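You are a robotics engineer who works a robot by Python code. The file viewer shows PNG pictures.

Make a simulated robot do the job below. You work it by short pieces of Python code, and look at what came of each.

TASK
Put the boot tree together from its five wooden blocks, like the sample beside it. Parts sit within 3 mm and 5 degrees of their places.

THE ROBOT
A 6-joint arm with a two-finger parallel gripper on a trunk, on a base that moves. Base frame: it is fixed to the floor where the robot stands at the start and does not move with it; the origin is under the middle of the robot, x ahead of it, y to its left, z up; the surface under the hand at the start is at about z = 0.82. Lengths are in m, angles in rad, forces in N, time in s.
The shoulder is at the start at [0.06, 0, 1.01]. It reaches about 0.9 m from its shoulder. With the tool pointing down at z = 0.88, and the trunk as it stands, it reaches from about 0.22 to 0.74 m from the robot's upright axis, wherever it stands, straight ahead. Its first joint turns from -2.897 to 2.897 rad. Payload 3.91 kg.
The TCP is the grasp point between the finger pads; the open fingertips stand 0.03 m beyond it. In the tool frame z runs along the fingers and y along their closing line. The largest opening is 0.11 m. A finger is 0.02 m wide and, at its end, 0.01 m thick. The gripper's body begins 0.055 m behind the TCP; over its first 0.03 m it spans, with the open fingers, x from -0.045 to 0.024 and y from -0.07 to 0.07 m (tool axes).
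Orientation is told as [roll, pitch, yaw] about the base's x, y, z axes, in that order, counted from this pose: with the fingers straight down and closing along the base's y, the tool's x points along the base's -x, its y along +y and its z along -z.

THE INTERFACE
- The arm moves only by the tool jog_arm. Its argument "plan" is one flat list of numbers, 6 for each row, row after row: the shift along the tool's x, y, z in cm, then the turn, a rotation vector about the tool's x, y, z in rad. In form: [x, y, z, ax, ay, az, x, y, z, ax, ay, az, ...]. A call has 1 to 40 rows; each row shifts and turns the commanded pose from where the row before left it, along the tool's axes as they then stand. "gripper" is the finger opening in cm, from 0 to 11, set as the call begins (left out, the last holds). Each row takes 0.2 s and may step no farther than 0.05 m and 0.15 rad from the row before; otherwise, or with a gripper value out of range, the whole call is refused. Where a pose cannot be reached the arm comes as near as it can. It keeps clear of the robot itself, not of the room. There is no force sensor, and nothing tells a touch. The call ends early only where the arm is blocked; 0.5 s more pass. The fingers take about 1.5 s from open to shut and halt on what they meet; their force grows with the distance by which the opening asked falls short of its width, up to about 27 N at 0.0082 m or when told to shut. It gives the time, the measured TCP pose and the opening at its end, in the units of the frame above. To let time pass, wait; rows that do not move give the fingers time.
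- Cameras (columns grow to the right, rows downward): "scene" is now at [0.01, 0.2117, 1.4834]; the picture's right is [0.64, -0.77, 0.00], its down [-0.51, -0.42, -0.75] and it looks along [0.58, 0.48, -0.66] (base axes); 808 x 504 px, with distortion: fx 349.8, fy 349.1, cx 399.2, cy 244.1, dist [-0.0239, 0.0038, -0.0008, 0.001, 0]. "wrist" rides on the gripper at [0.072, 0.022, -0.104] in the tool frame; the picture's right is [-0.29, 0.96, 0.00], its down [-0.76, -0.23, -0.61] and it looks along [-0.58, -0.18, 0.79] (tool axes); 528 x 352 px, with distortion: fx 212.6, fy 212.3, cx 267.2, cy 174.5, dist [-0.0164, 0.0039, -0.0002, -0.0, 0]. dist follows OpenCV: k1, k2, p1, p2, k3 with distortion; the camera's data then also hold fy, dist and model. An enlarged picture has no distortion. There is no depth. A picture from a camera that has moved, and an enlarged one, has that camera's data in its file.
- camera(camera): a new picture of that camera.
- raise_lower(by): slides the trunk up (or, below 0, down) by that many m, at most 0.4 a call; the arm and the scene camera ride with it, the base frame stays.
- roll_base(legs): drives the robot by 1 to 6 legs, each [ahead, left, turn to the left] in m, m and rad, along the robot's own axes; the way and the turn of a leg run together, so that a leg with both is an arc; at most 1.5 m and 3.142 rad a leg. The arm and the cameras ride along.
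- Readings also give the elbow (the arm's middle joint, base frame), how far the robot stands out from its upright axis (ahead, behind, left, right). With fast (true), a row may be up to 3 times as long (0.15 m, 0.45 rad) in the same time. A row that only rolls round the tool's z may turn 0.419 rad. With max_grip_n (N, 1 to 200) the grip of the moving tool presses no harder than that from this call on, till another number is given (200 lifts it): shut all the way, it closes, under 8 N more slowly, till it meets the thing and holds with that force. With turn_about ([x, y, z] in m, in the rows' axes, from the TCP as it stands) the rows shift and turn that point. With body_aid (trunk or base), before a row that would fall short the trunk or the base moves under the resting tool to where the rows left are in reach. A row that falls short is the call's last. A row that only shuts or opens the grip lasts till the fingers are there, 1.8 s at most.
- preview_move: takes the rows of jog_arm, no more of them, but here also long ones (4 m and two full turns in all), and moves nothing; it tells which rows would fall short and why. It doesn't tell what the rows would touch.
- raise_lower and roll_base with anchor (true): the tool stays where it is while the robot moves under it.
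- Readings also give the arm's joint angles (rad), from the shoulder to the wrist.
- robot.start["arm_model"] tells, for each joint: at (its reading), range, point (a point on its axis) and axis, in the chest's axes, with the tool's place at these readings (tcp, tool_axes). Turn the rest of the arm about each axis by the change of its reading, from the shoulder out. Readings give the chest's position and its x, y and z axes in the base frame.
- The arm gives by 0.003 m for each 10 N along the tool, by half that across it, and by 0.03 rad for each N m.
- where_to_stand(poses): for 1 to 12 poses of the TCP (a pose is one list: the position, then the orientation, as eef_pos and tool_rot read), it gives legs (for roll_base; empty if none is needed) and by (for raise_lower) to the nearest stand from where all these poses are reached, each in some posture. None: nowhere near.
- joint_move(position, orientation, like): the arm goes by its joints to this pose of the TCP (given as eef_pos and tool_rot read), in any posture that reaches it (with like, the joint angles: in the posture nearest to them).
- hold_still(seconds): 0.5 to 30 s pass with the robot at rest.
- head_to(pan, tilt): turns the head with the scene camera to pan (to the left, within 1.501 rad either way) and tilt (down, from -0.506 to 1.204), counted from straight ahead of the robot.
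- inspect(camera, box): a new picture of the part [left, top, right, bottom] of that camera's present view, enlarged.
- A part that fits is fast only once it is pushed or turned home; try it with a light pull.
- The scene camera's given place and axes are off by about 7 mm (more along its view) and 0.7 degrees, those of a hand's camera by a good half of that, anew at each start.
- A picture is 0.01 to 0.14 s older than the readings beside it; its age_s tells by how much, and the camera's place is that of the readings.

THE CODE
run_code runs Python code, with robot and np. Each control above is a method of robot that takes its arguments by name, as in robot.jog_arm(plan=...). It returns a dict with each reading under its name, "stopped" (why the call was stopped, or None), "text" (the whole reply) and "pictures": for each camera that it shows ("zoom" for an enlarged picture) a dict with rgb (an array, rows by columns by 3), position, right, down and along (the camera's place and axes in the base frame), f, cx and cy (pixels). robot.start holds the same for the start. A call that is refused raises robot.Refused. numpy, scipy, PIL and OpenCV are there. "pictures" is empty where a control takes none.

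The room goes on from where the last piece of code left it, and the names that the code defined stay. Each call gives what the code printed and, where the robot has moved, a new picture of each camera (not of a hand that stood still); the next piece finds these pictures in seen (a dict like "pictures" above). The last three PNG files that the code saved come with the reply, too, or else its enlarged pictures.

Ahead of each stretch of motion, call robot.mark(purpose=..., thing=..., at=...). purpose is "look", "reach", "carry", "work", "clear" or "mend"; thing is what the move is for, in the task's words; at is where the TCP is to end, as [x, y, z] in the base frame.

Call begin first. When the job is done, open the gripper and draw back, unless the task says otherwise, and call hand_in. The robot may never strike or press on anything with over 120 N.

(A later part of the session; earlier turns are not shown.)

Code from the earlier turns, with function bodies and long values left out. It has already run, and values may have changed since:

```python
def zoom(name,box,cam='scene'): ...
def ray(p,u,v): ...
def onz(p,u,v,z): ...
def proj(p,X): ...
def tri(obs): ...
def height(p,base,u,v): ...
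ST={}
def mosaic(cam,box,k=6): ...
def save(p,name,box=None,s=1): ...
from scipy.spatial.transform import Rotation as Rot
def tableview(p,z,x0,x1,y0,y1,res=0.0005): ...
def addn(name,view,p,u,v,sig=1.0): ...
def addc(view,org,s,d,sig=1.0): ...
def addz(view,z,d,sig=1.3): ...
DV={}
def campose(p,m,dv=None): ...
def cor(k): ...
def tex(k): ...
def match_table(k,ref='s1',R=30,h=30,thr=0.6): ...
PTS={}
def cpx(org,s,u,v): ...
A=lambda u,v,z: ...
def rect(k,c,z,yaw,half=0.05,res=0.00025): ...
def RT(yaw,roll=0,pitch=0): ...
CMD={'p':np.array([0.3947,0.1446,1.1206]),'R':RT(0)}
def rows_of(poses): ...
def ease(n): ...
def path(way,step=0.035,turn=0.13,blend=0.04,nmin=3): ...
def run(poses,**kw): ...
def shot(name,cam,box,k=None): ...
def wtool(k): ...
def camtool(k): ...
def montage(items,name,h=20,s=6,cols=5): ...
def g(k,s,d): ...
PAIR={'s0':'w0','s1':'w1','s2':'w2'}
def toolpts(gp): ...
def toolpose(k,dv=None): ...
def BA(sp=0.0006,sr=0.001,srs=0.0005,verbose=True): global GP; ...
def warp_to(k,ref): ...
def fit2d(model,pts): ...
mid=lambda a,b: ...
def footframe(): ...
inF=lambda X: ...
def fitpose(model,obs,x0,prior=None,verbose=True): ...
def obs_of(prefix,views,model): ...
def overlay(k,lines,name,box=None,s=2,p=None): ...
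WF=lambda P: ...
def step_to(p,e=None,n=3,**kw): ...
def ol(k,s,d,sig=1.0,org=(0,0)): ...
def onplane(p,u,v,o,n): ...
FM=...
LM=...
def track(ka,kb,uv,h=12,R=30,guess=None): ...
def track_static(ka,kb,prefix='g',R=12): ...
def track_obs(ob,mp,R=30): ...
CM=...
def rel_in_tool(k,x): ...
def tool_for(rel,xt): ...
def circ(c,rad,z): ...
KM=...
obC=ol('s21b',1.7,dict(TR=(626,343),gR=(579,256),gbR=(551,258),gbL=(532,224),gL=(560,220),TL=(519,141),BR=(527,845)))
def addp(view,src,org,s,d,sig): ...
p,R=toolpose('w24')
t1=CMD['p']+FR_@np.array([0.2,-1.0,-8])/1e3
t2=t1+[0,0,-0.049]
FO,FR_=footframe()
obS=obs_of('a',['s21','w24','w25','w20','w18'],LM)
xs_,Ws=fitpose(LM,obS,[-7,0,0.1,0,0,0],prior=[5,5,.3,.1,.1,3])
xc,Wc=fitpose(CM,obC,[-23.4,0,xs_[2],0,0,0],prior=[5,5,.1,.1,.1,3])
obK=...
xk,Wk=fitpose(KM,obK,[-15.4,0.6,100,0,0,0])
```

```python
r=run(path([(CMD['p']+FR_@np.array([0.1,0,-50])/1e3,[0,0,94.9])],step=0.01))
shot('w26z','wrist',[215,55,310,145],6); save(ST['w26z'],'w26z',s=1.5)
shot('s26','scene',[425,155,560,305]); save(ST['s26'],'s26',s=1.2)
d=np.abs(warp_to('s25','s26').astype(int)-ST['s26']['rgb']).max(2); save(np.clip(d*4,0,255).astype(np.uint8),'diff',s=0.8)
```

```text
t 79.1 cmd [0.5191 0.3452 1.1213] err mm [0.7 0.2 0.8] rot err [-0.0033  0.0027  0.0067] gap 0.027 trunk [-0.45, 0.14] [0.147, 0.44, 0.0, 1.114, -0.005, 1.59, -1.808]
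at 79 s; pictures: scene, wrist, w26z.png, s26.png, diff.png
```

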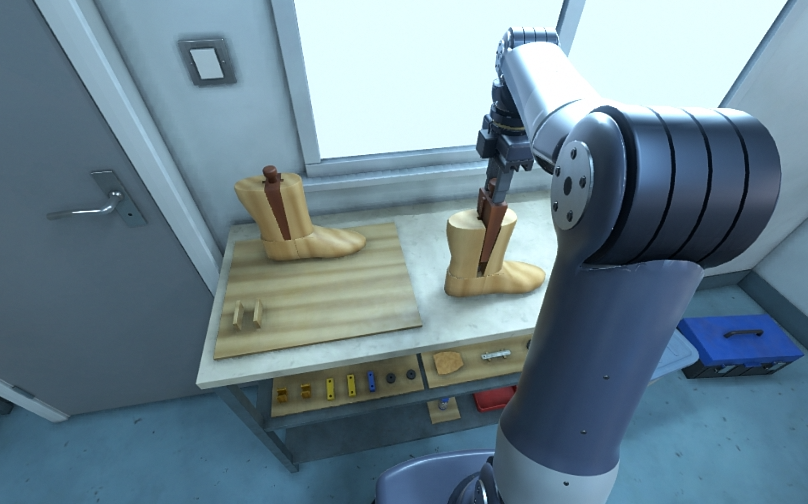

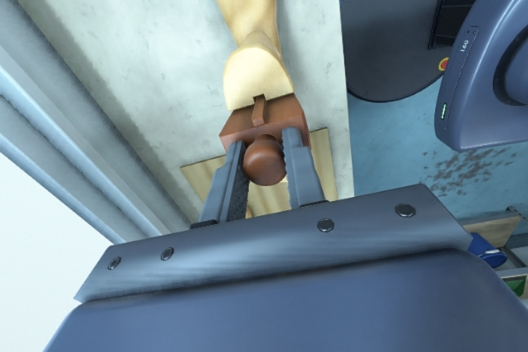

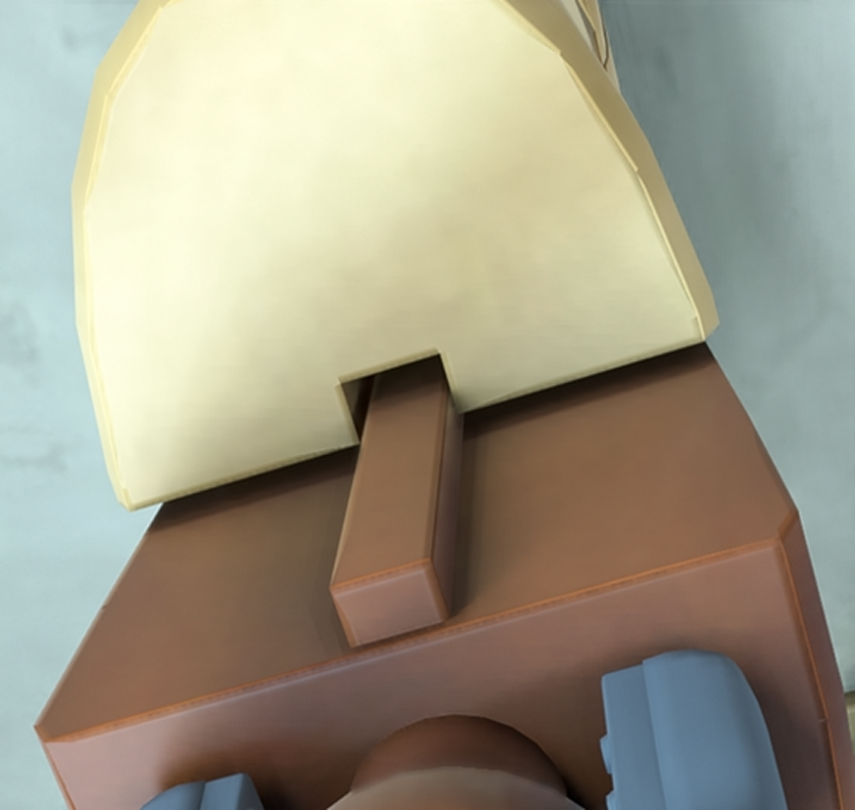

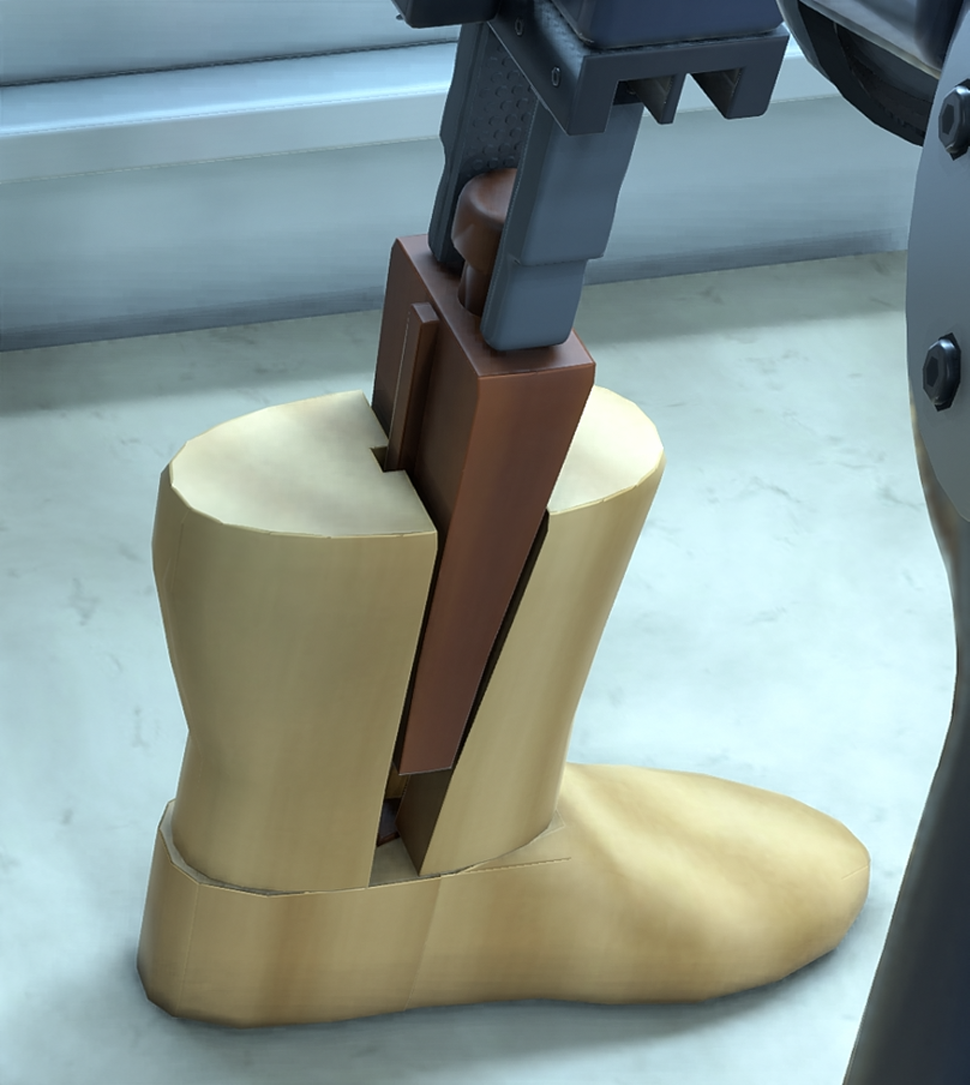

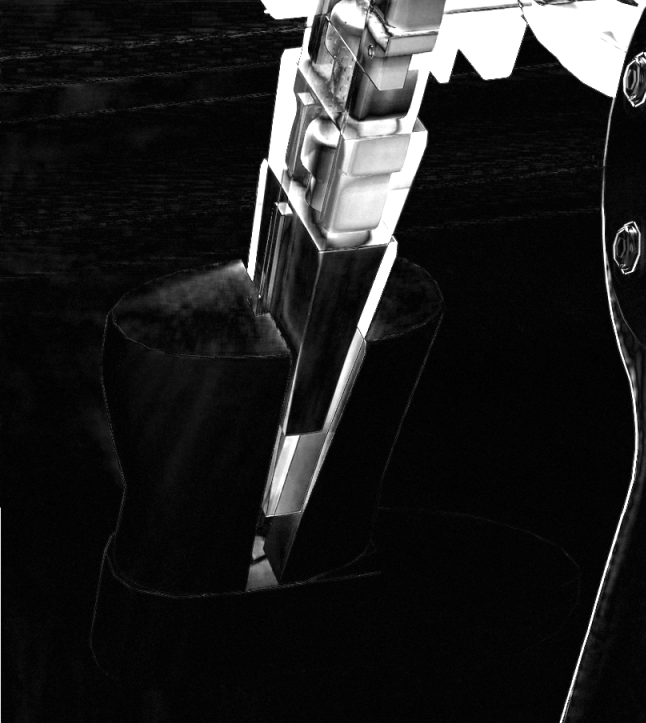

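```python
r=run(path([(CMD['p']+FR_@np.array([0,0.1,-53])/1e3,[0,0,94.8])],step=0.009))
shot('w27z','wrist',[205,70,325,165],6); save(ST['w27z'],'w27z',s=1.5)
shot('s27','scene',[425,175,560,305]); save(ST['s27'],'s27',s=1.5)
```

```text
t 81.0 cmd [0.5192 0.3452 1.0683] err mm [-0.4  0.7  3.8] rot err [-0.0052  0.0016  0.0084] gap 0.027 trunk [-0.45, 0.14] [0.145, 0.459, 0.0, 1.239, -0.005, 1.443, -1.806]
at 81 s; pictures: scene, wrist, w27z.png, s27.png
```

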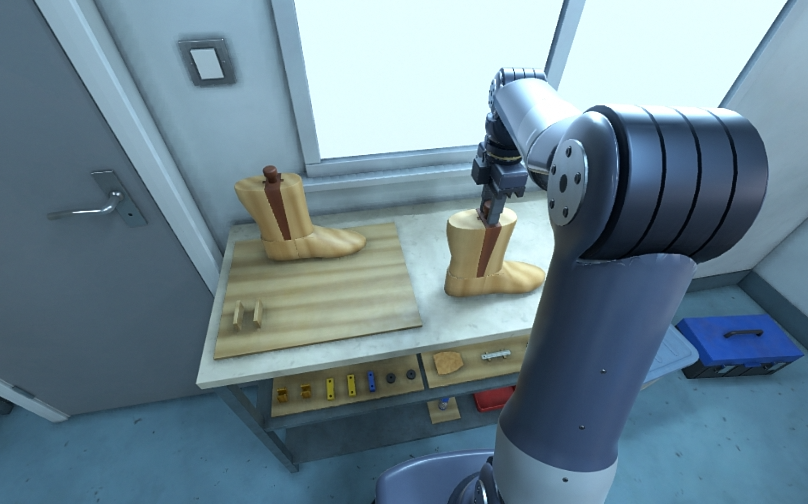

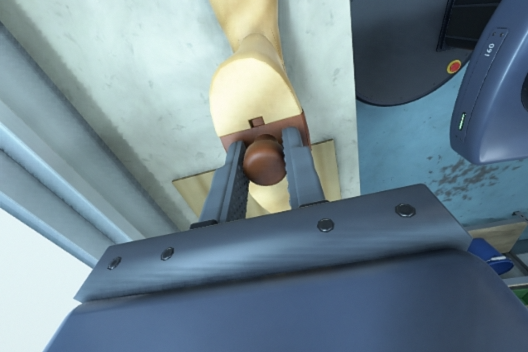

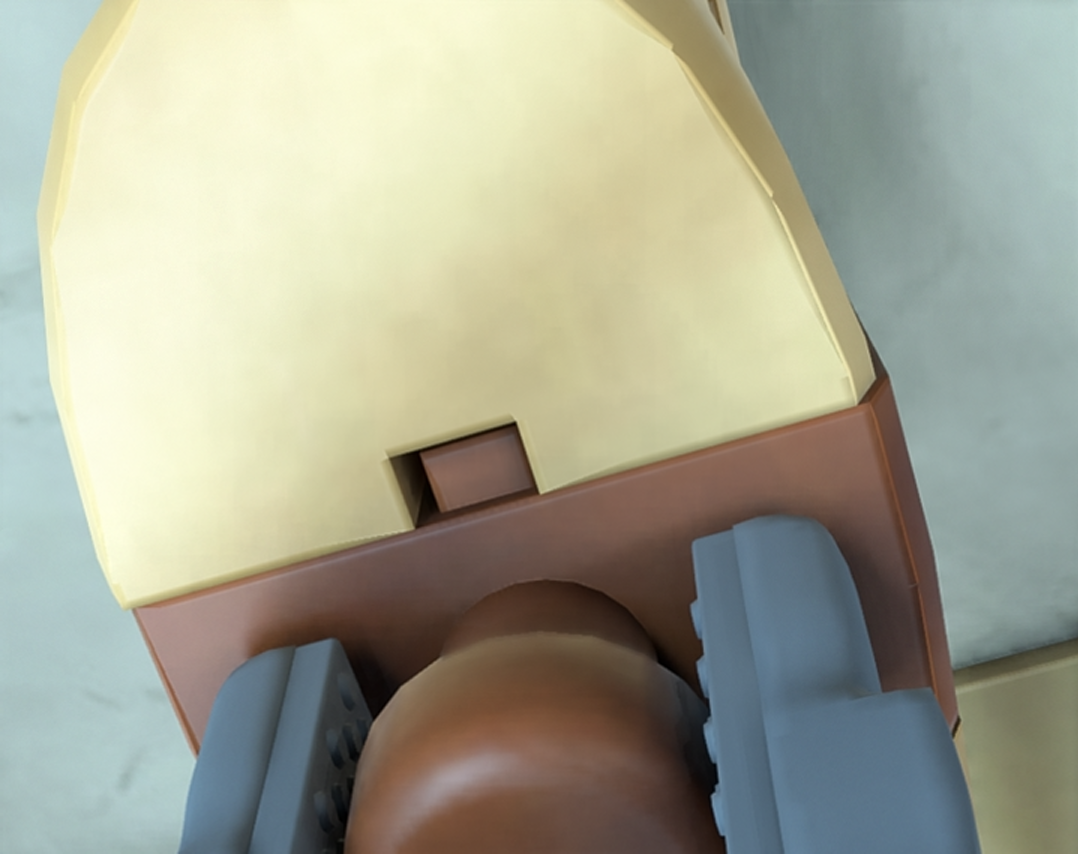

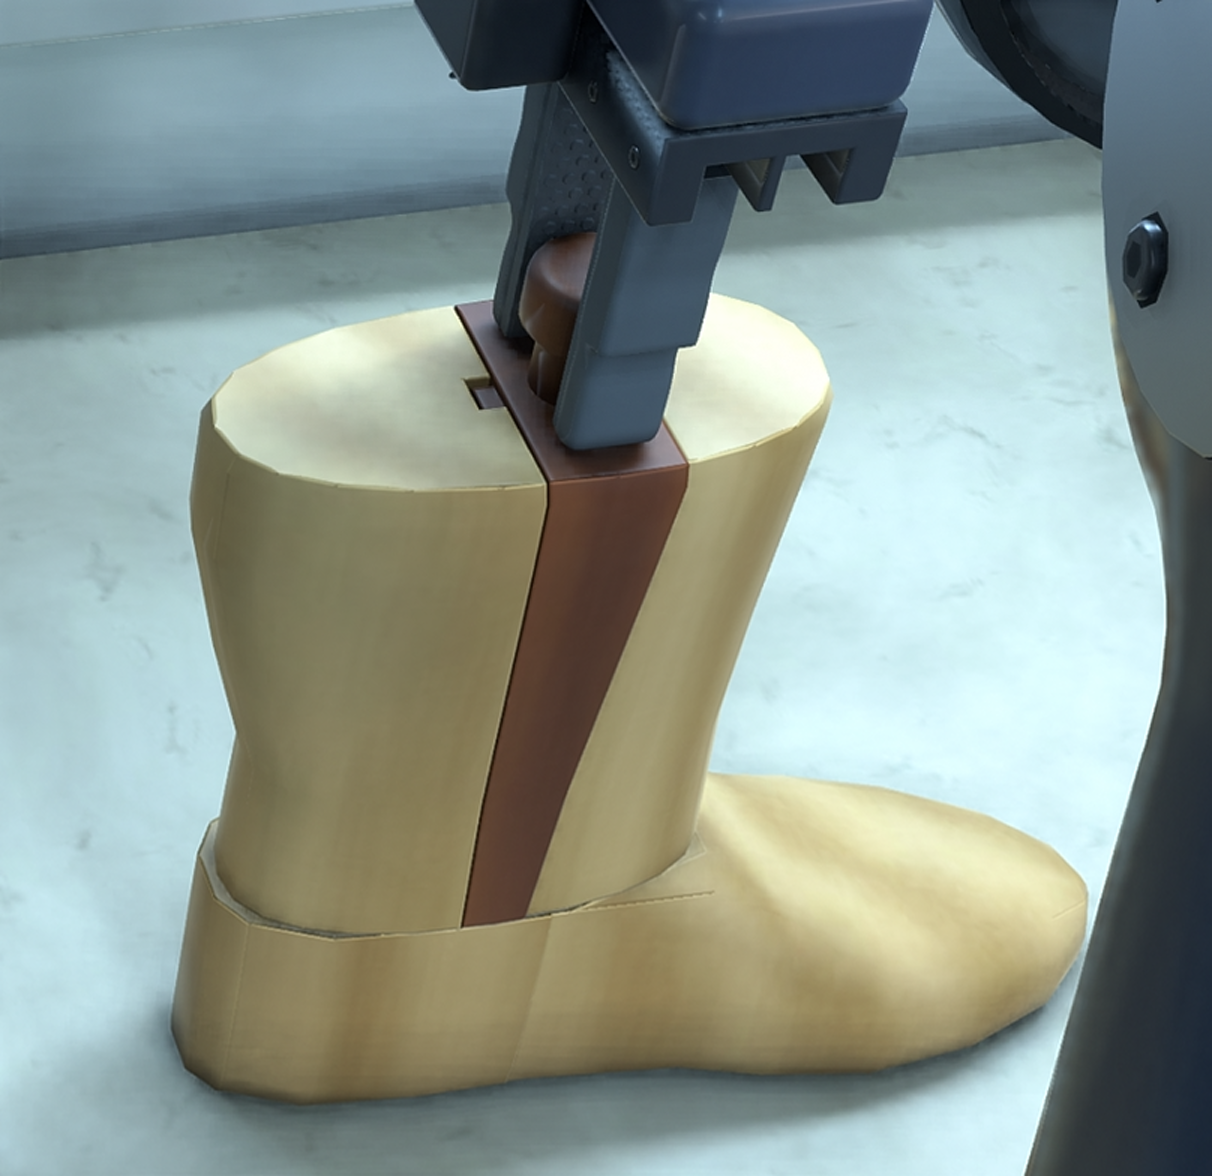

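```python
end=np.array([0.43,0.27,1.17])
robot.mark(purpose='clear',thing='key block (wedge)',at=list(end))
r=run([(CMD['p']+[0,0,0.0025],CMD['R']),(CMD['p']+[0,0,0.003],CMD['R'])],gripper=4.2)
if r['finger_gap']>0.034:
    r=run(path([(CMD['p']+[0,0,0.085],[0,0,94.8]),(end,[0,0,94.8])],blend=0.035),gripper=8)
    shot('s28','scene',[425,185,560,305]); save(ST['s28'],'s28',s=1.6)
    shot('s28b','scene',[200,155,400,345]); save(ST['s28b'],'s28b',s=0.9)
    shot('w28','wrist',[60,60,330,260]); save(ST['w28'],'w28',s=1.0)
```

```text
t 81.5 cmd [0.5192 0.3452 1.0713] err mm [1.9 0.  0.3] rot err [-0.0052  0.0025  0.0084] gap 0.0421 trunk [-0.45, 0.14] [0.147, 0.463, 0.0, 1.237, -0.005, 1.445, -1.806]
t 84.2 cmd [0.43 0.27 1.17] err mm [1.7 0.9 1.8] rot err [-0.0052  0.0025  0.0084] gap 0.0797 trunk [-0.45, 0.14] [0.365, 0.248, 0.0, 1.216, -0.007, 1.679, -2.028]
at 84 s; pictures: scene, wrist, s28.png, s28b.png, w28.png
```

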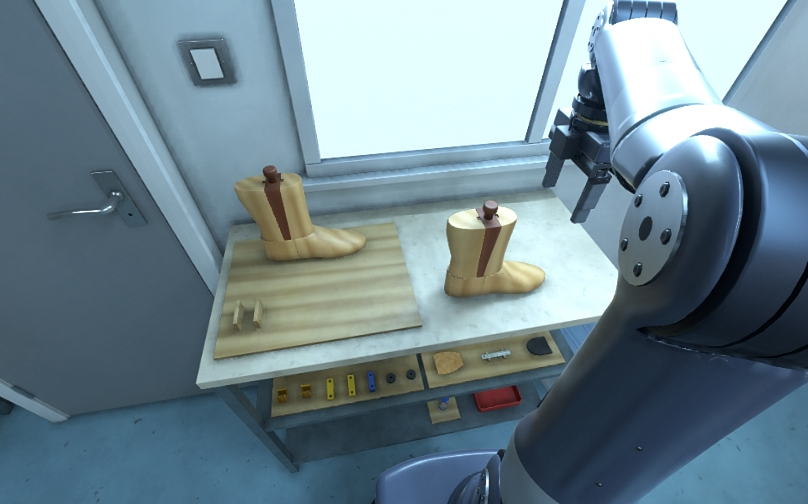

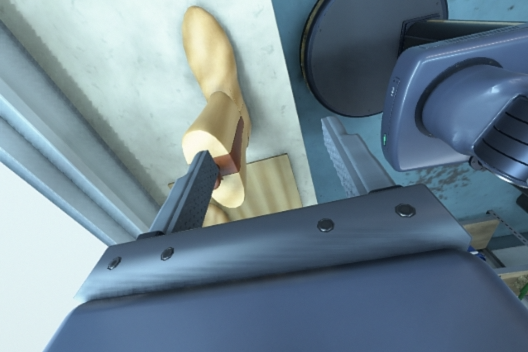

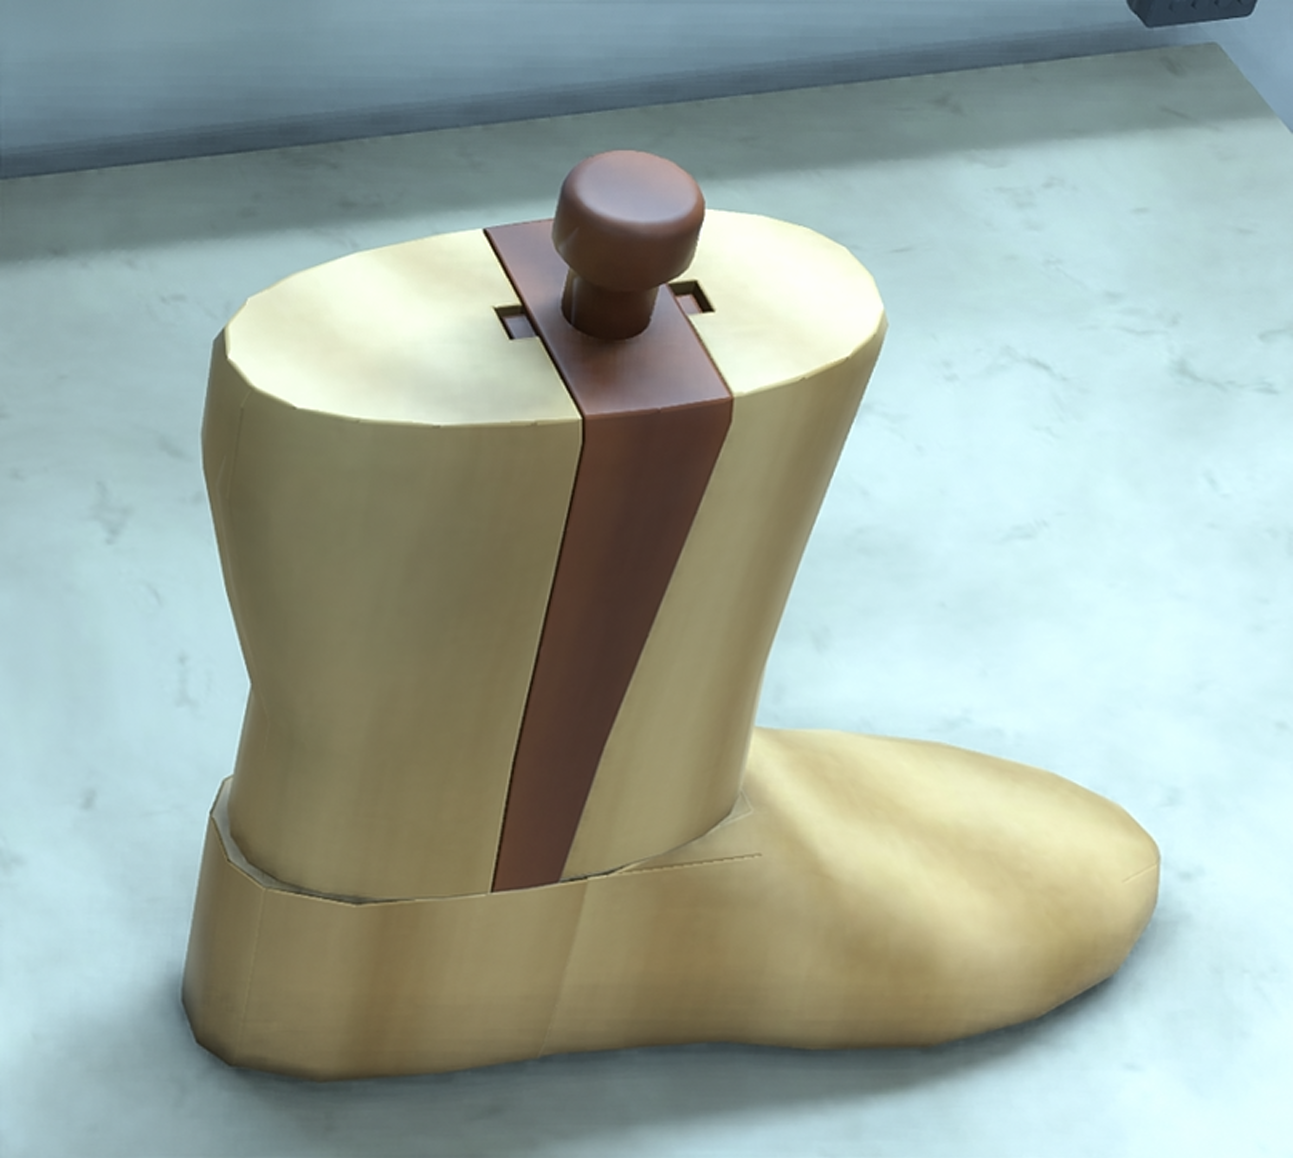

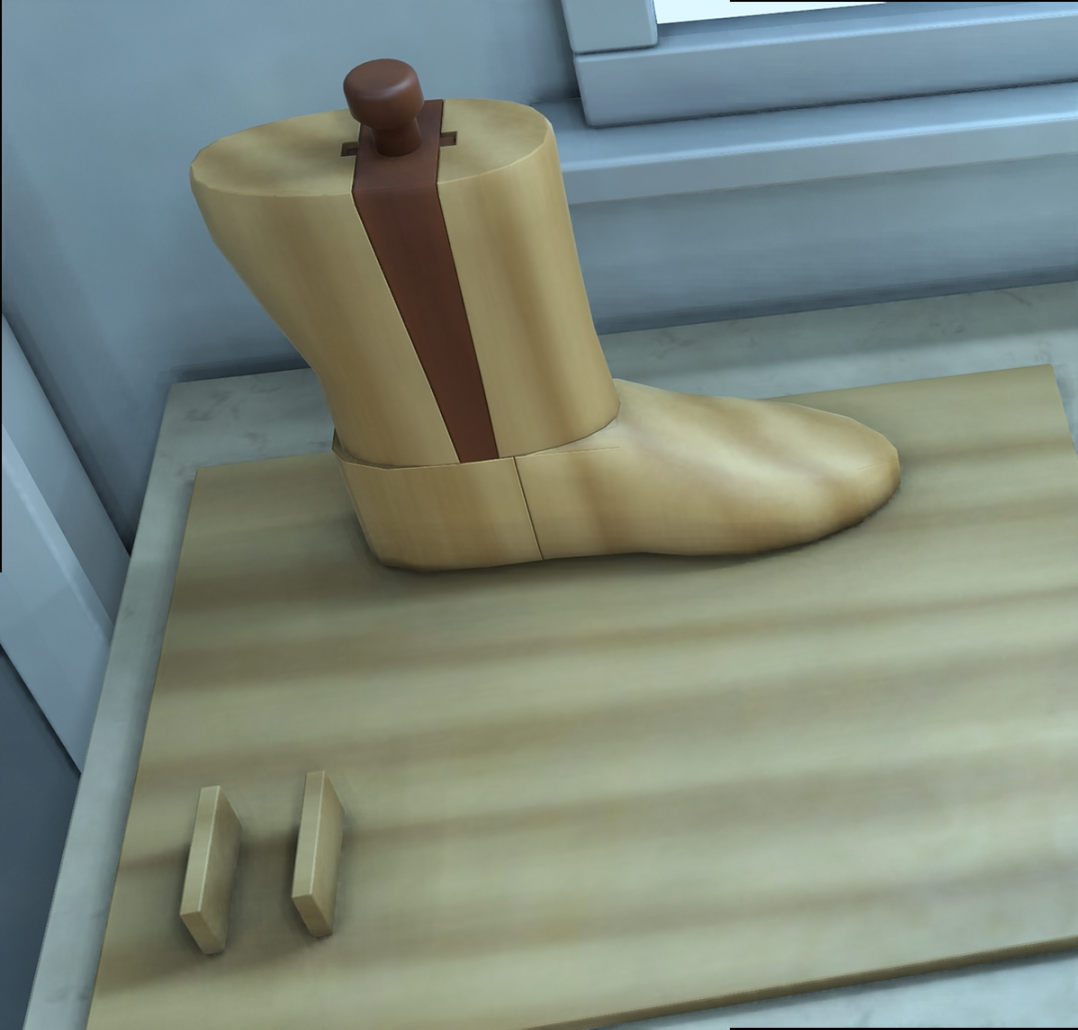

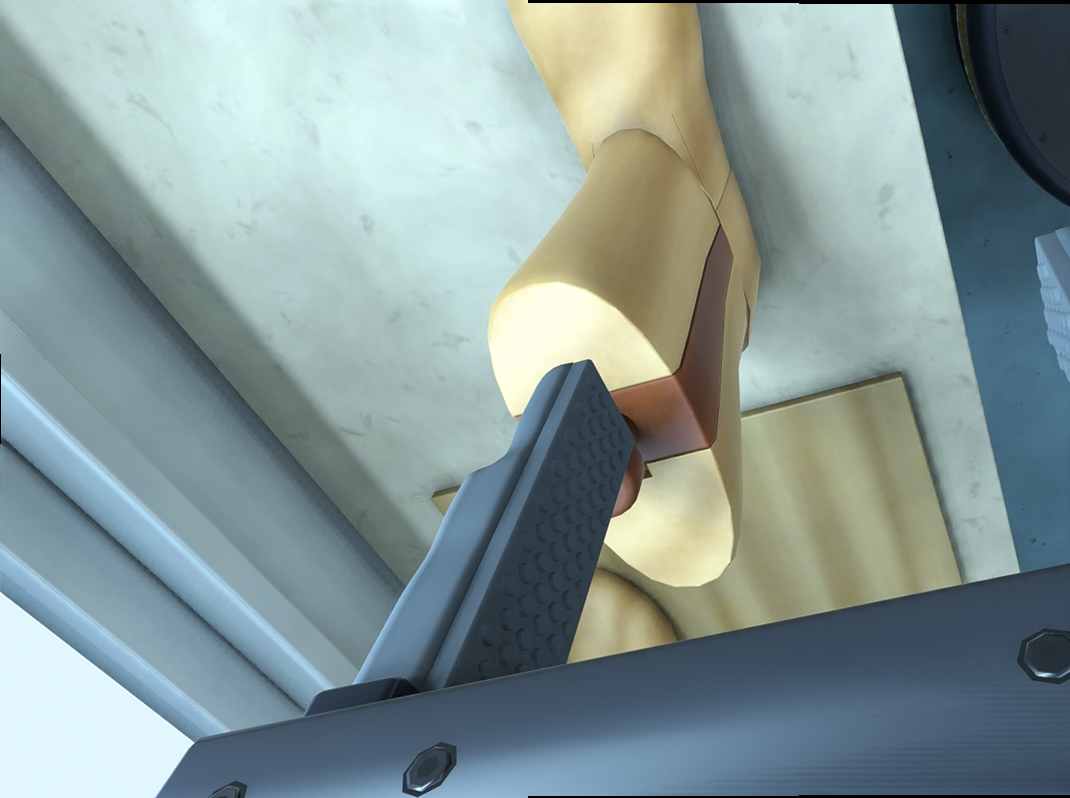

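```python
match_table('s28',R=10); BA(verbose=False); FO,FR_=footframe()
print('foot+heel'); xf,_=fitpose(FM,ol('s28',1.6,dict(Tn=(589,878),A=(753,811),L=(761,855),**{'2R':(358,904),'1R':(265,887),'0L':(211,817),'1L':(224,778)})),[0]*6,prior=[5,5,.2,.1,.1,5])
print('calf'); fitpose(CM,ol('s28',1.6,dict(TR=(581,418),TL=(482,229),gR=(537,336),gbR=(510,339),gbL=(493,307),gL=(520,305),BR=(492,892))),[-24,0,.3,0,0,0],prior=[5,5,.3,.5,2,3])
print('shin'); fitpose(LM,ol('s28',1.6,dict(TR=(732,396),gR=(687,316),gbR=(716,311),gbL=(697,279),gL=(668,284),BR=(560,881))),[-7,0,.3,0,0,0],prior=[5,5,.3,.5,2,3])
print('key'); _=fitpose(KM,ol('s28',1.6,dict(TRb=(584,416),TRf=(731,398),TLb=(484,228),BRb=(495,891),BRf=(559,882))),[-15.3,0,.3,0,0,0],prior=[5,1,3,.5,2,3])
```

```text
s28 matches 36 [-0.0001  0.      0.    ]
foot+heel
pose [ 0.09  0.32 -0.    0.    0.02  0.32] +- [0.21 0.29 0.2  0.1  0.1  0.27]
[('0L', 's28', array([ 0.4, -2.1]))]
calf
pose [-23.21  -0.07   0.28  -0.03  -0.47  -0.15] +- [0.47 0.53 0.3  0.19 0.18 0.47]
[]
shin
pose [-6.34  0.3   0.33 -0.21 -0.06 -1.06] +- [0.54 0.57 0.3  0.22 0.2  0.74]
[]
key
pose [-14.84   0.19   0.17  -0.04  -0.25   0.05] +- [0.7  0.82 1.09 0.2  0.21 0.4 ]
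[]
at 84 s; pictures: none, as the robot has not moved
```

Request:
hand_in()

```text
Handed in.
```

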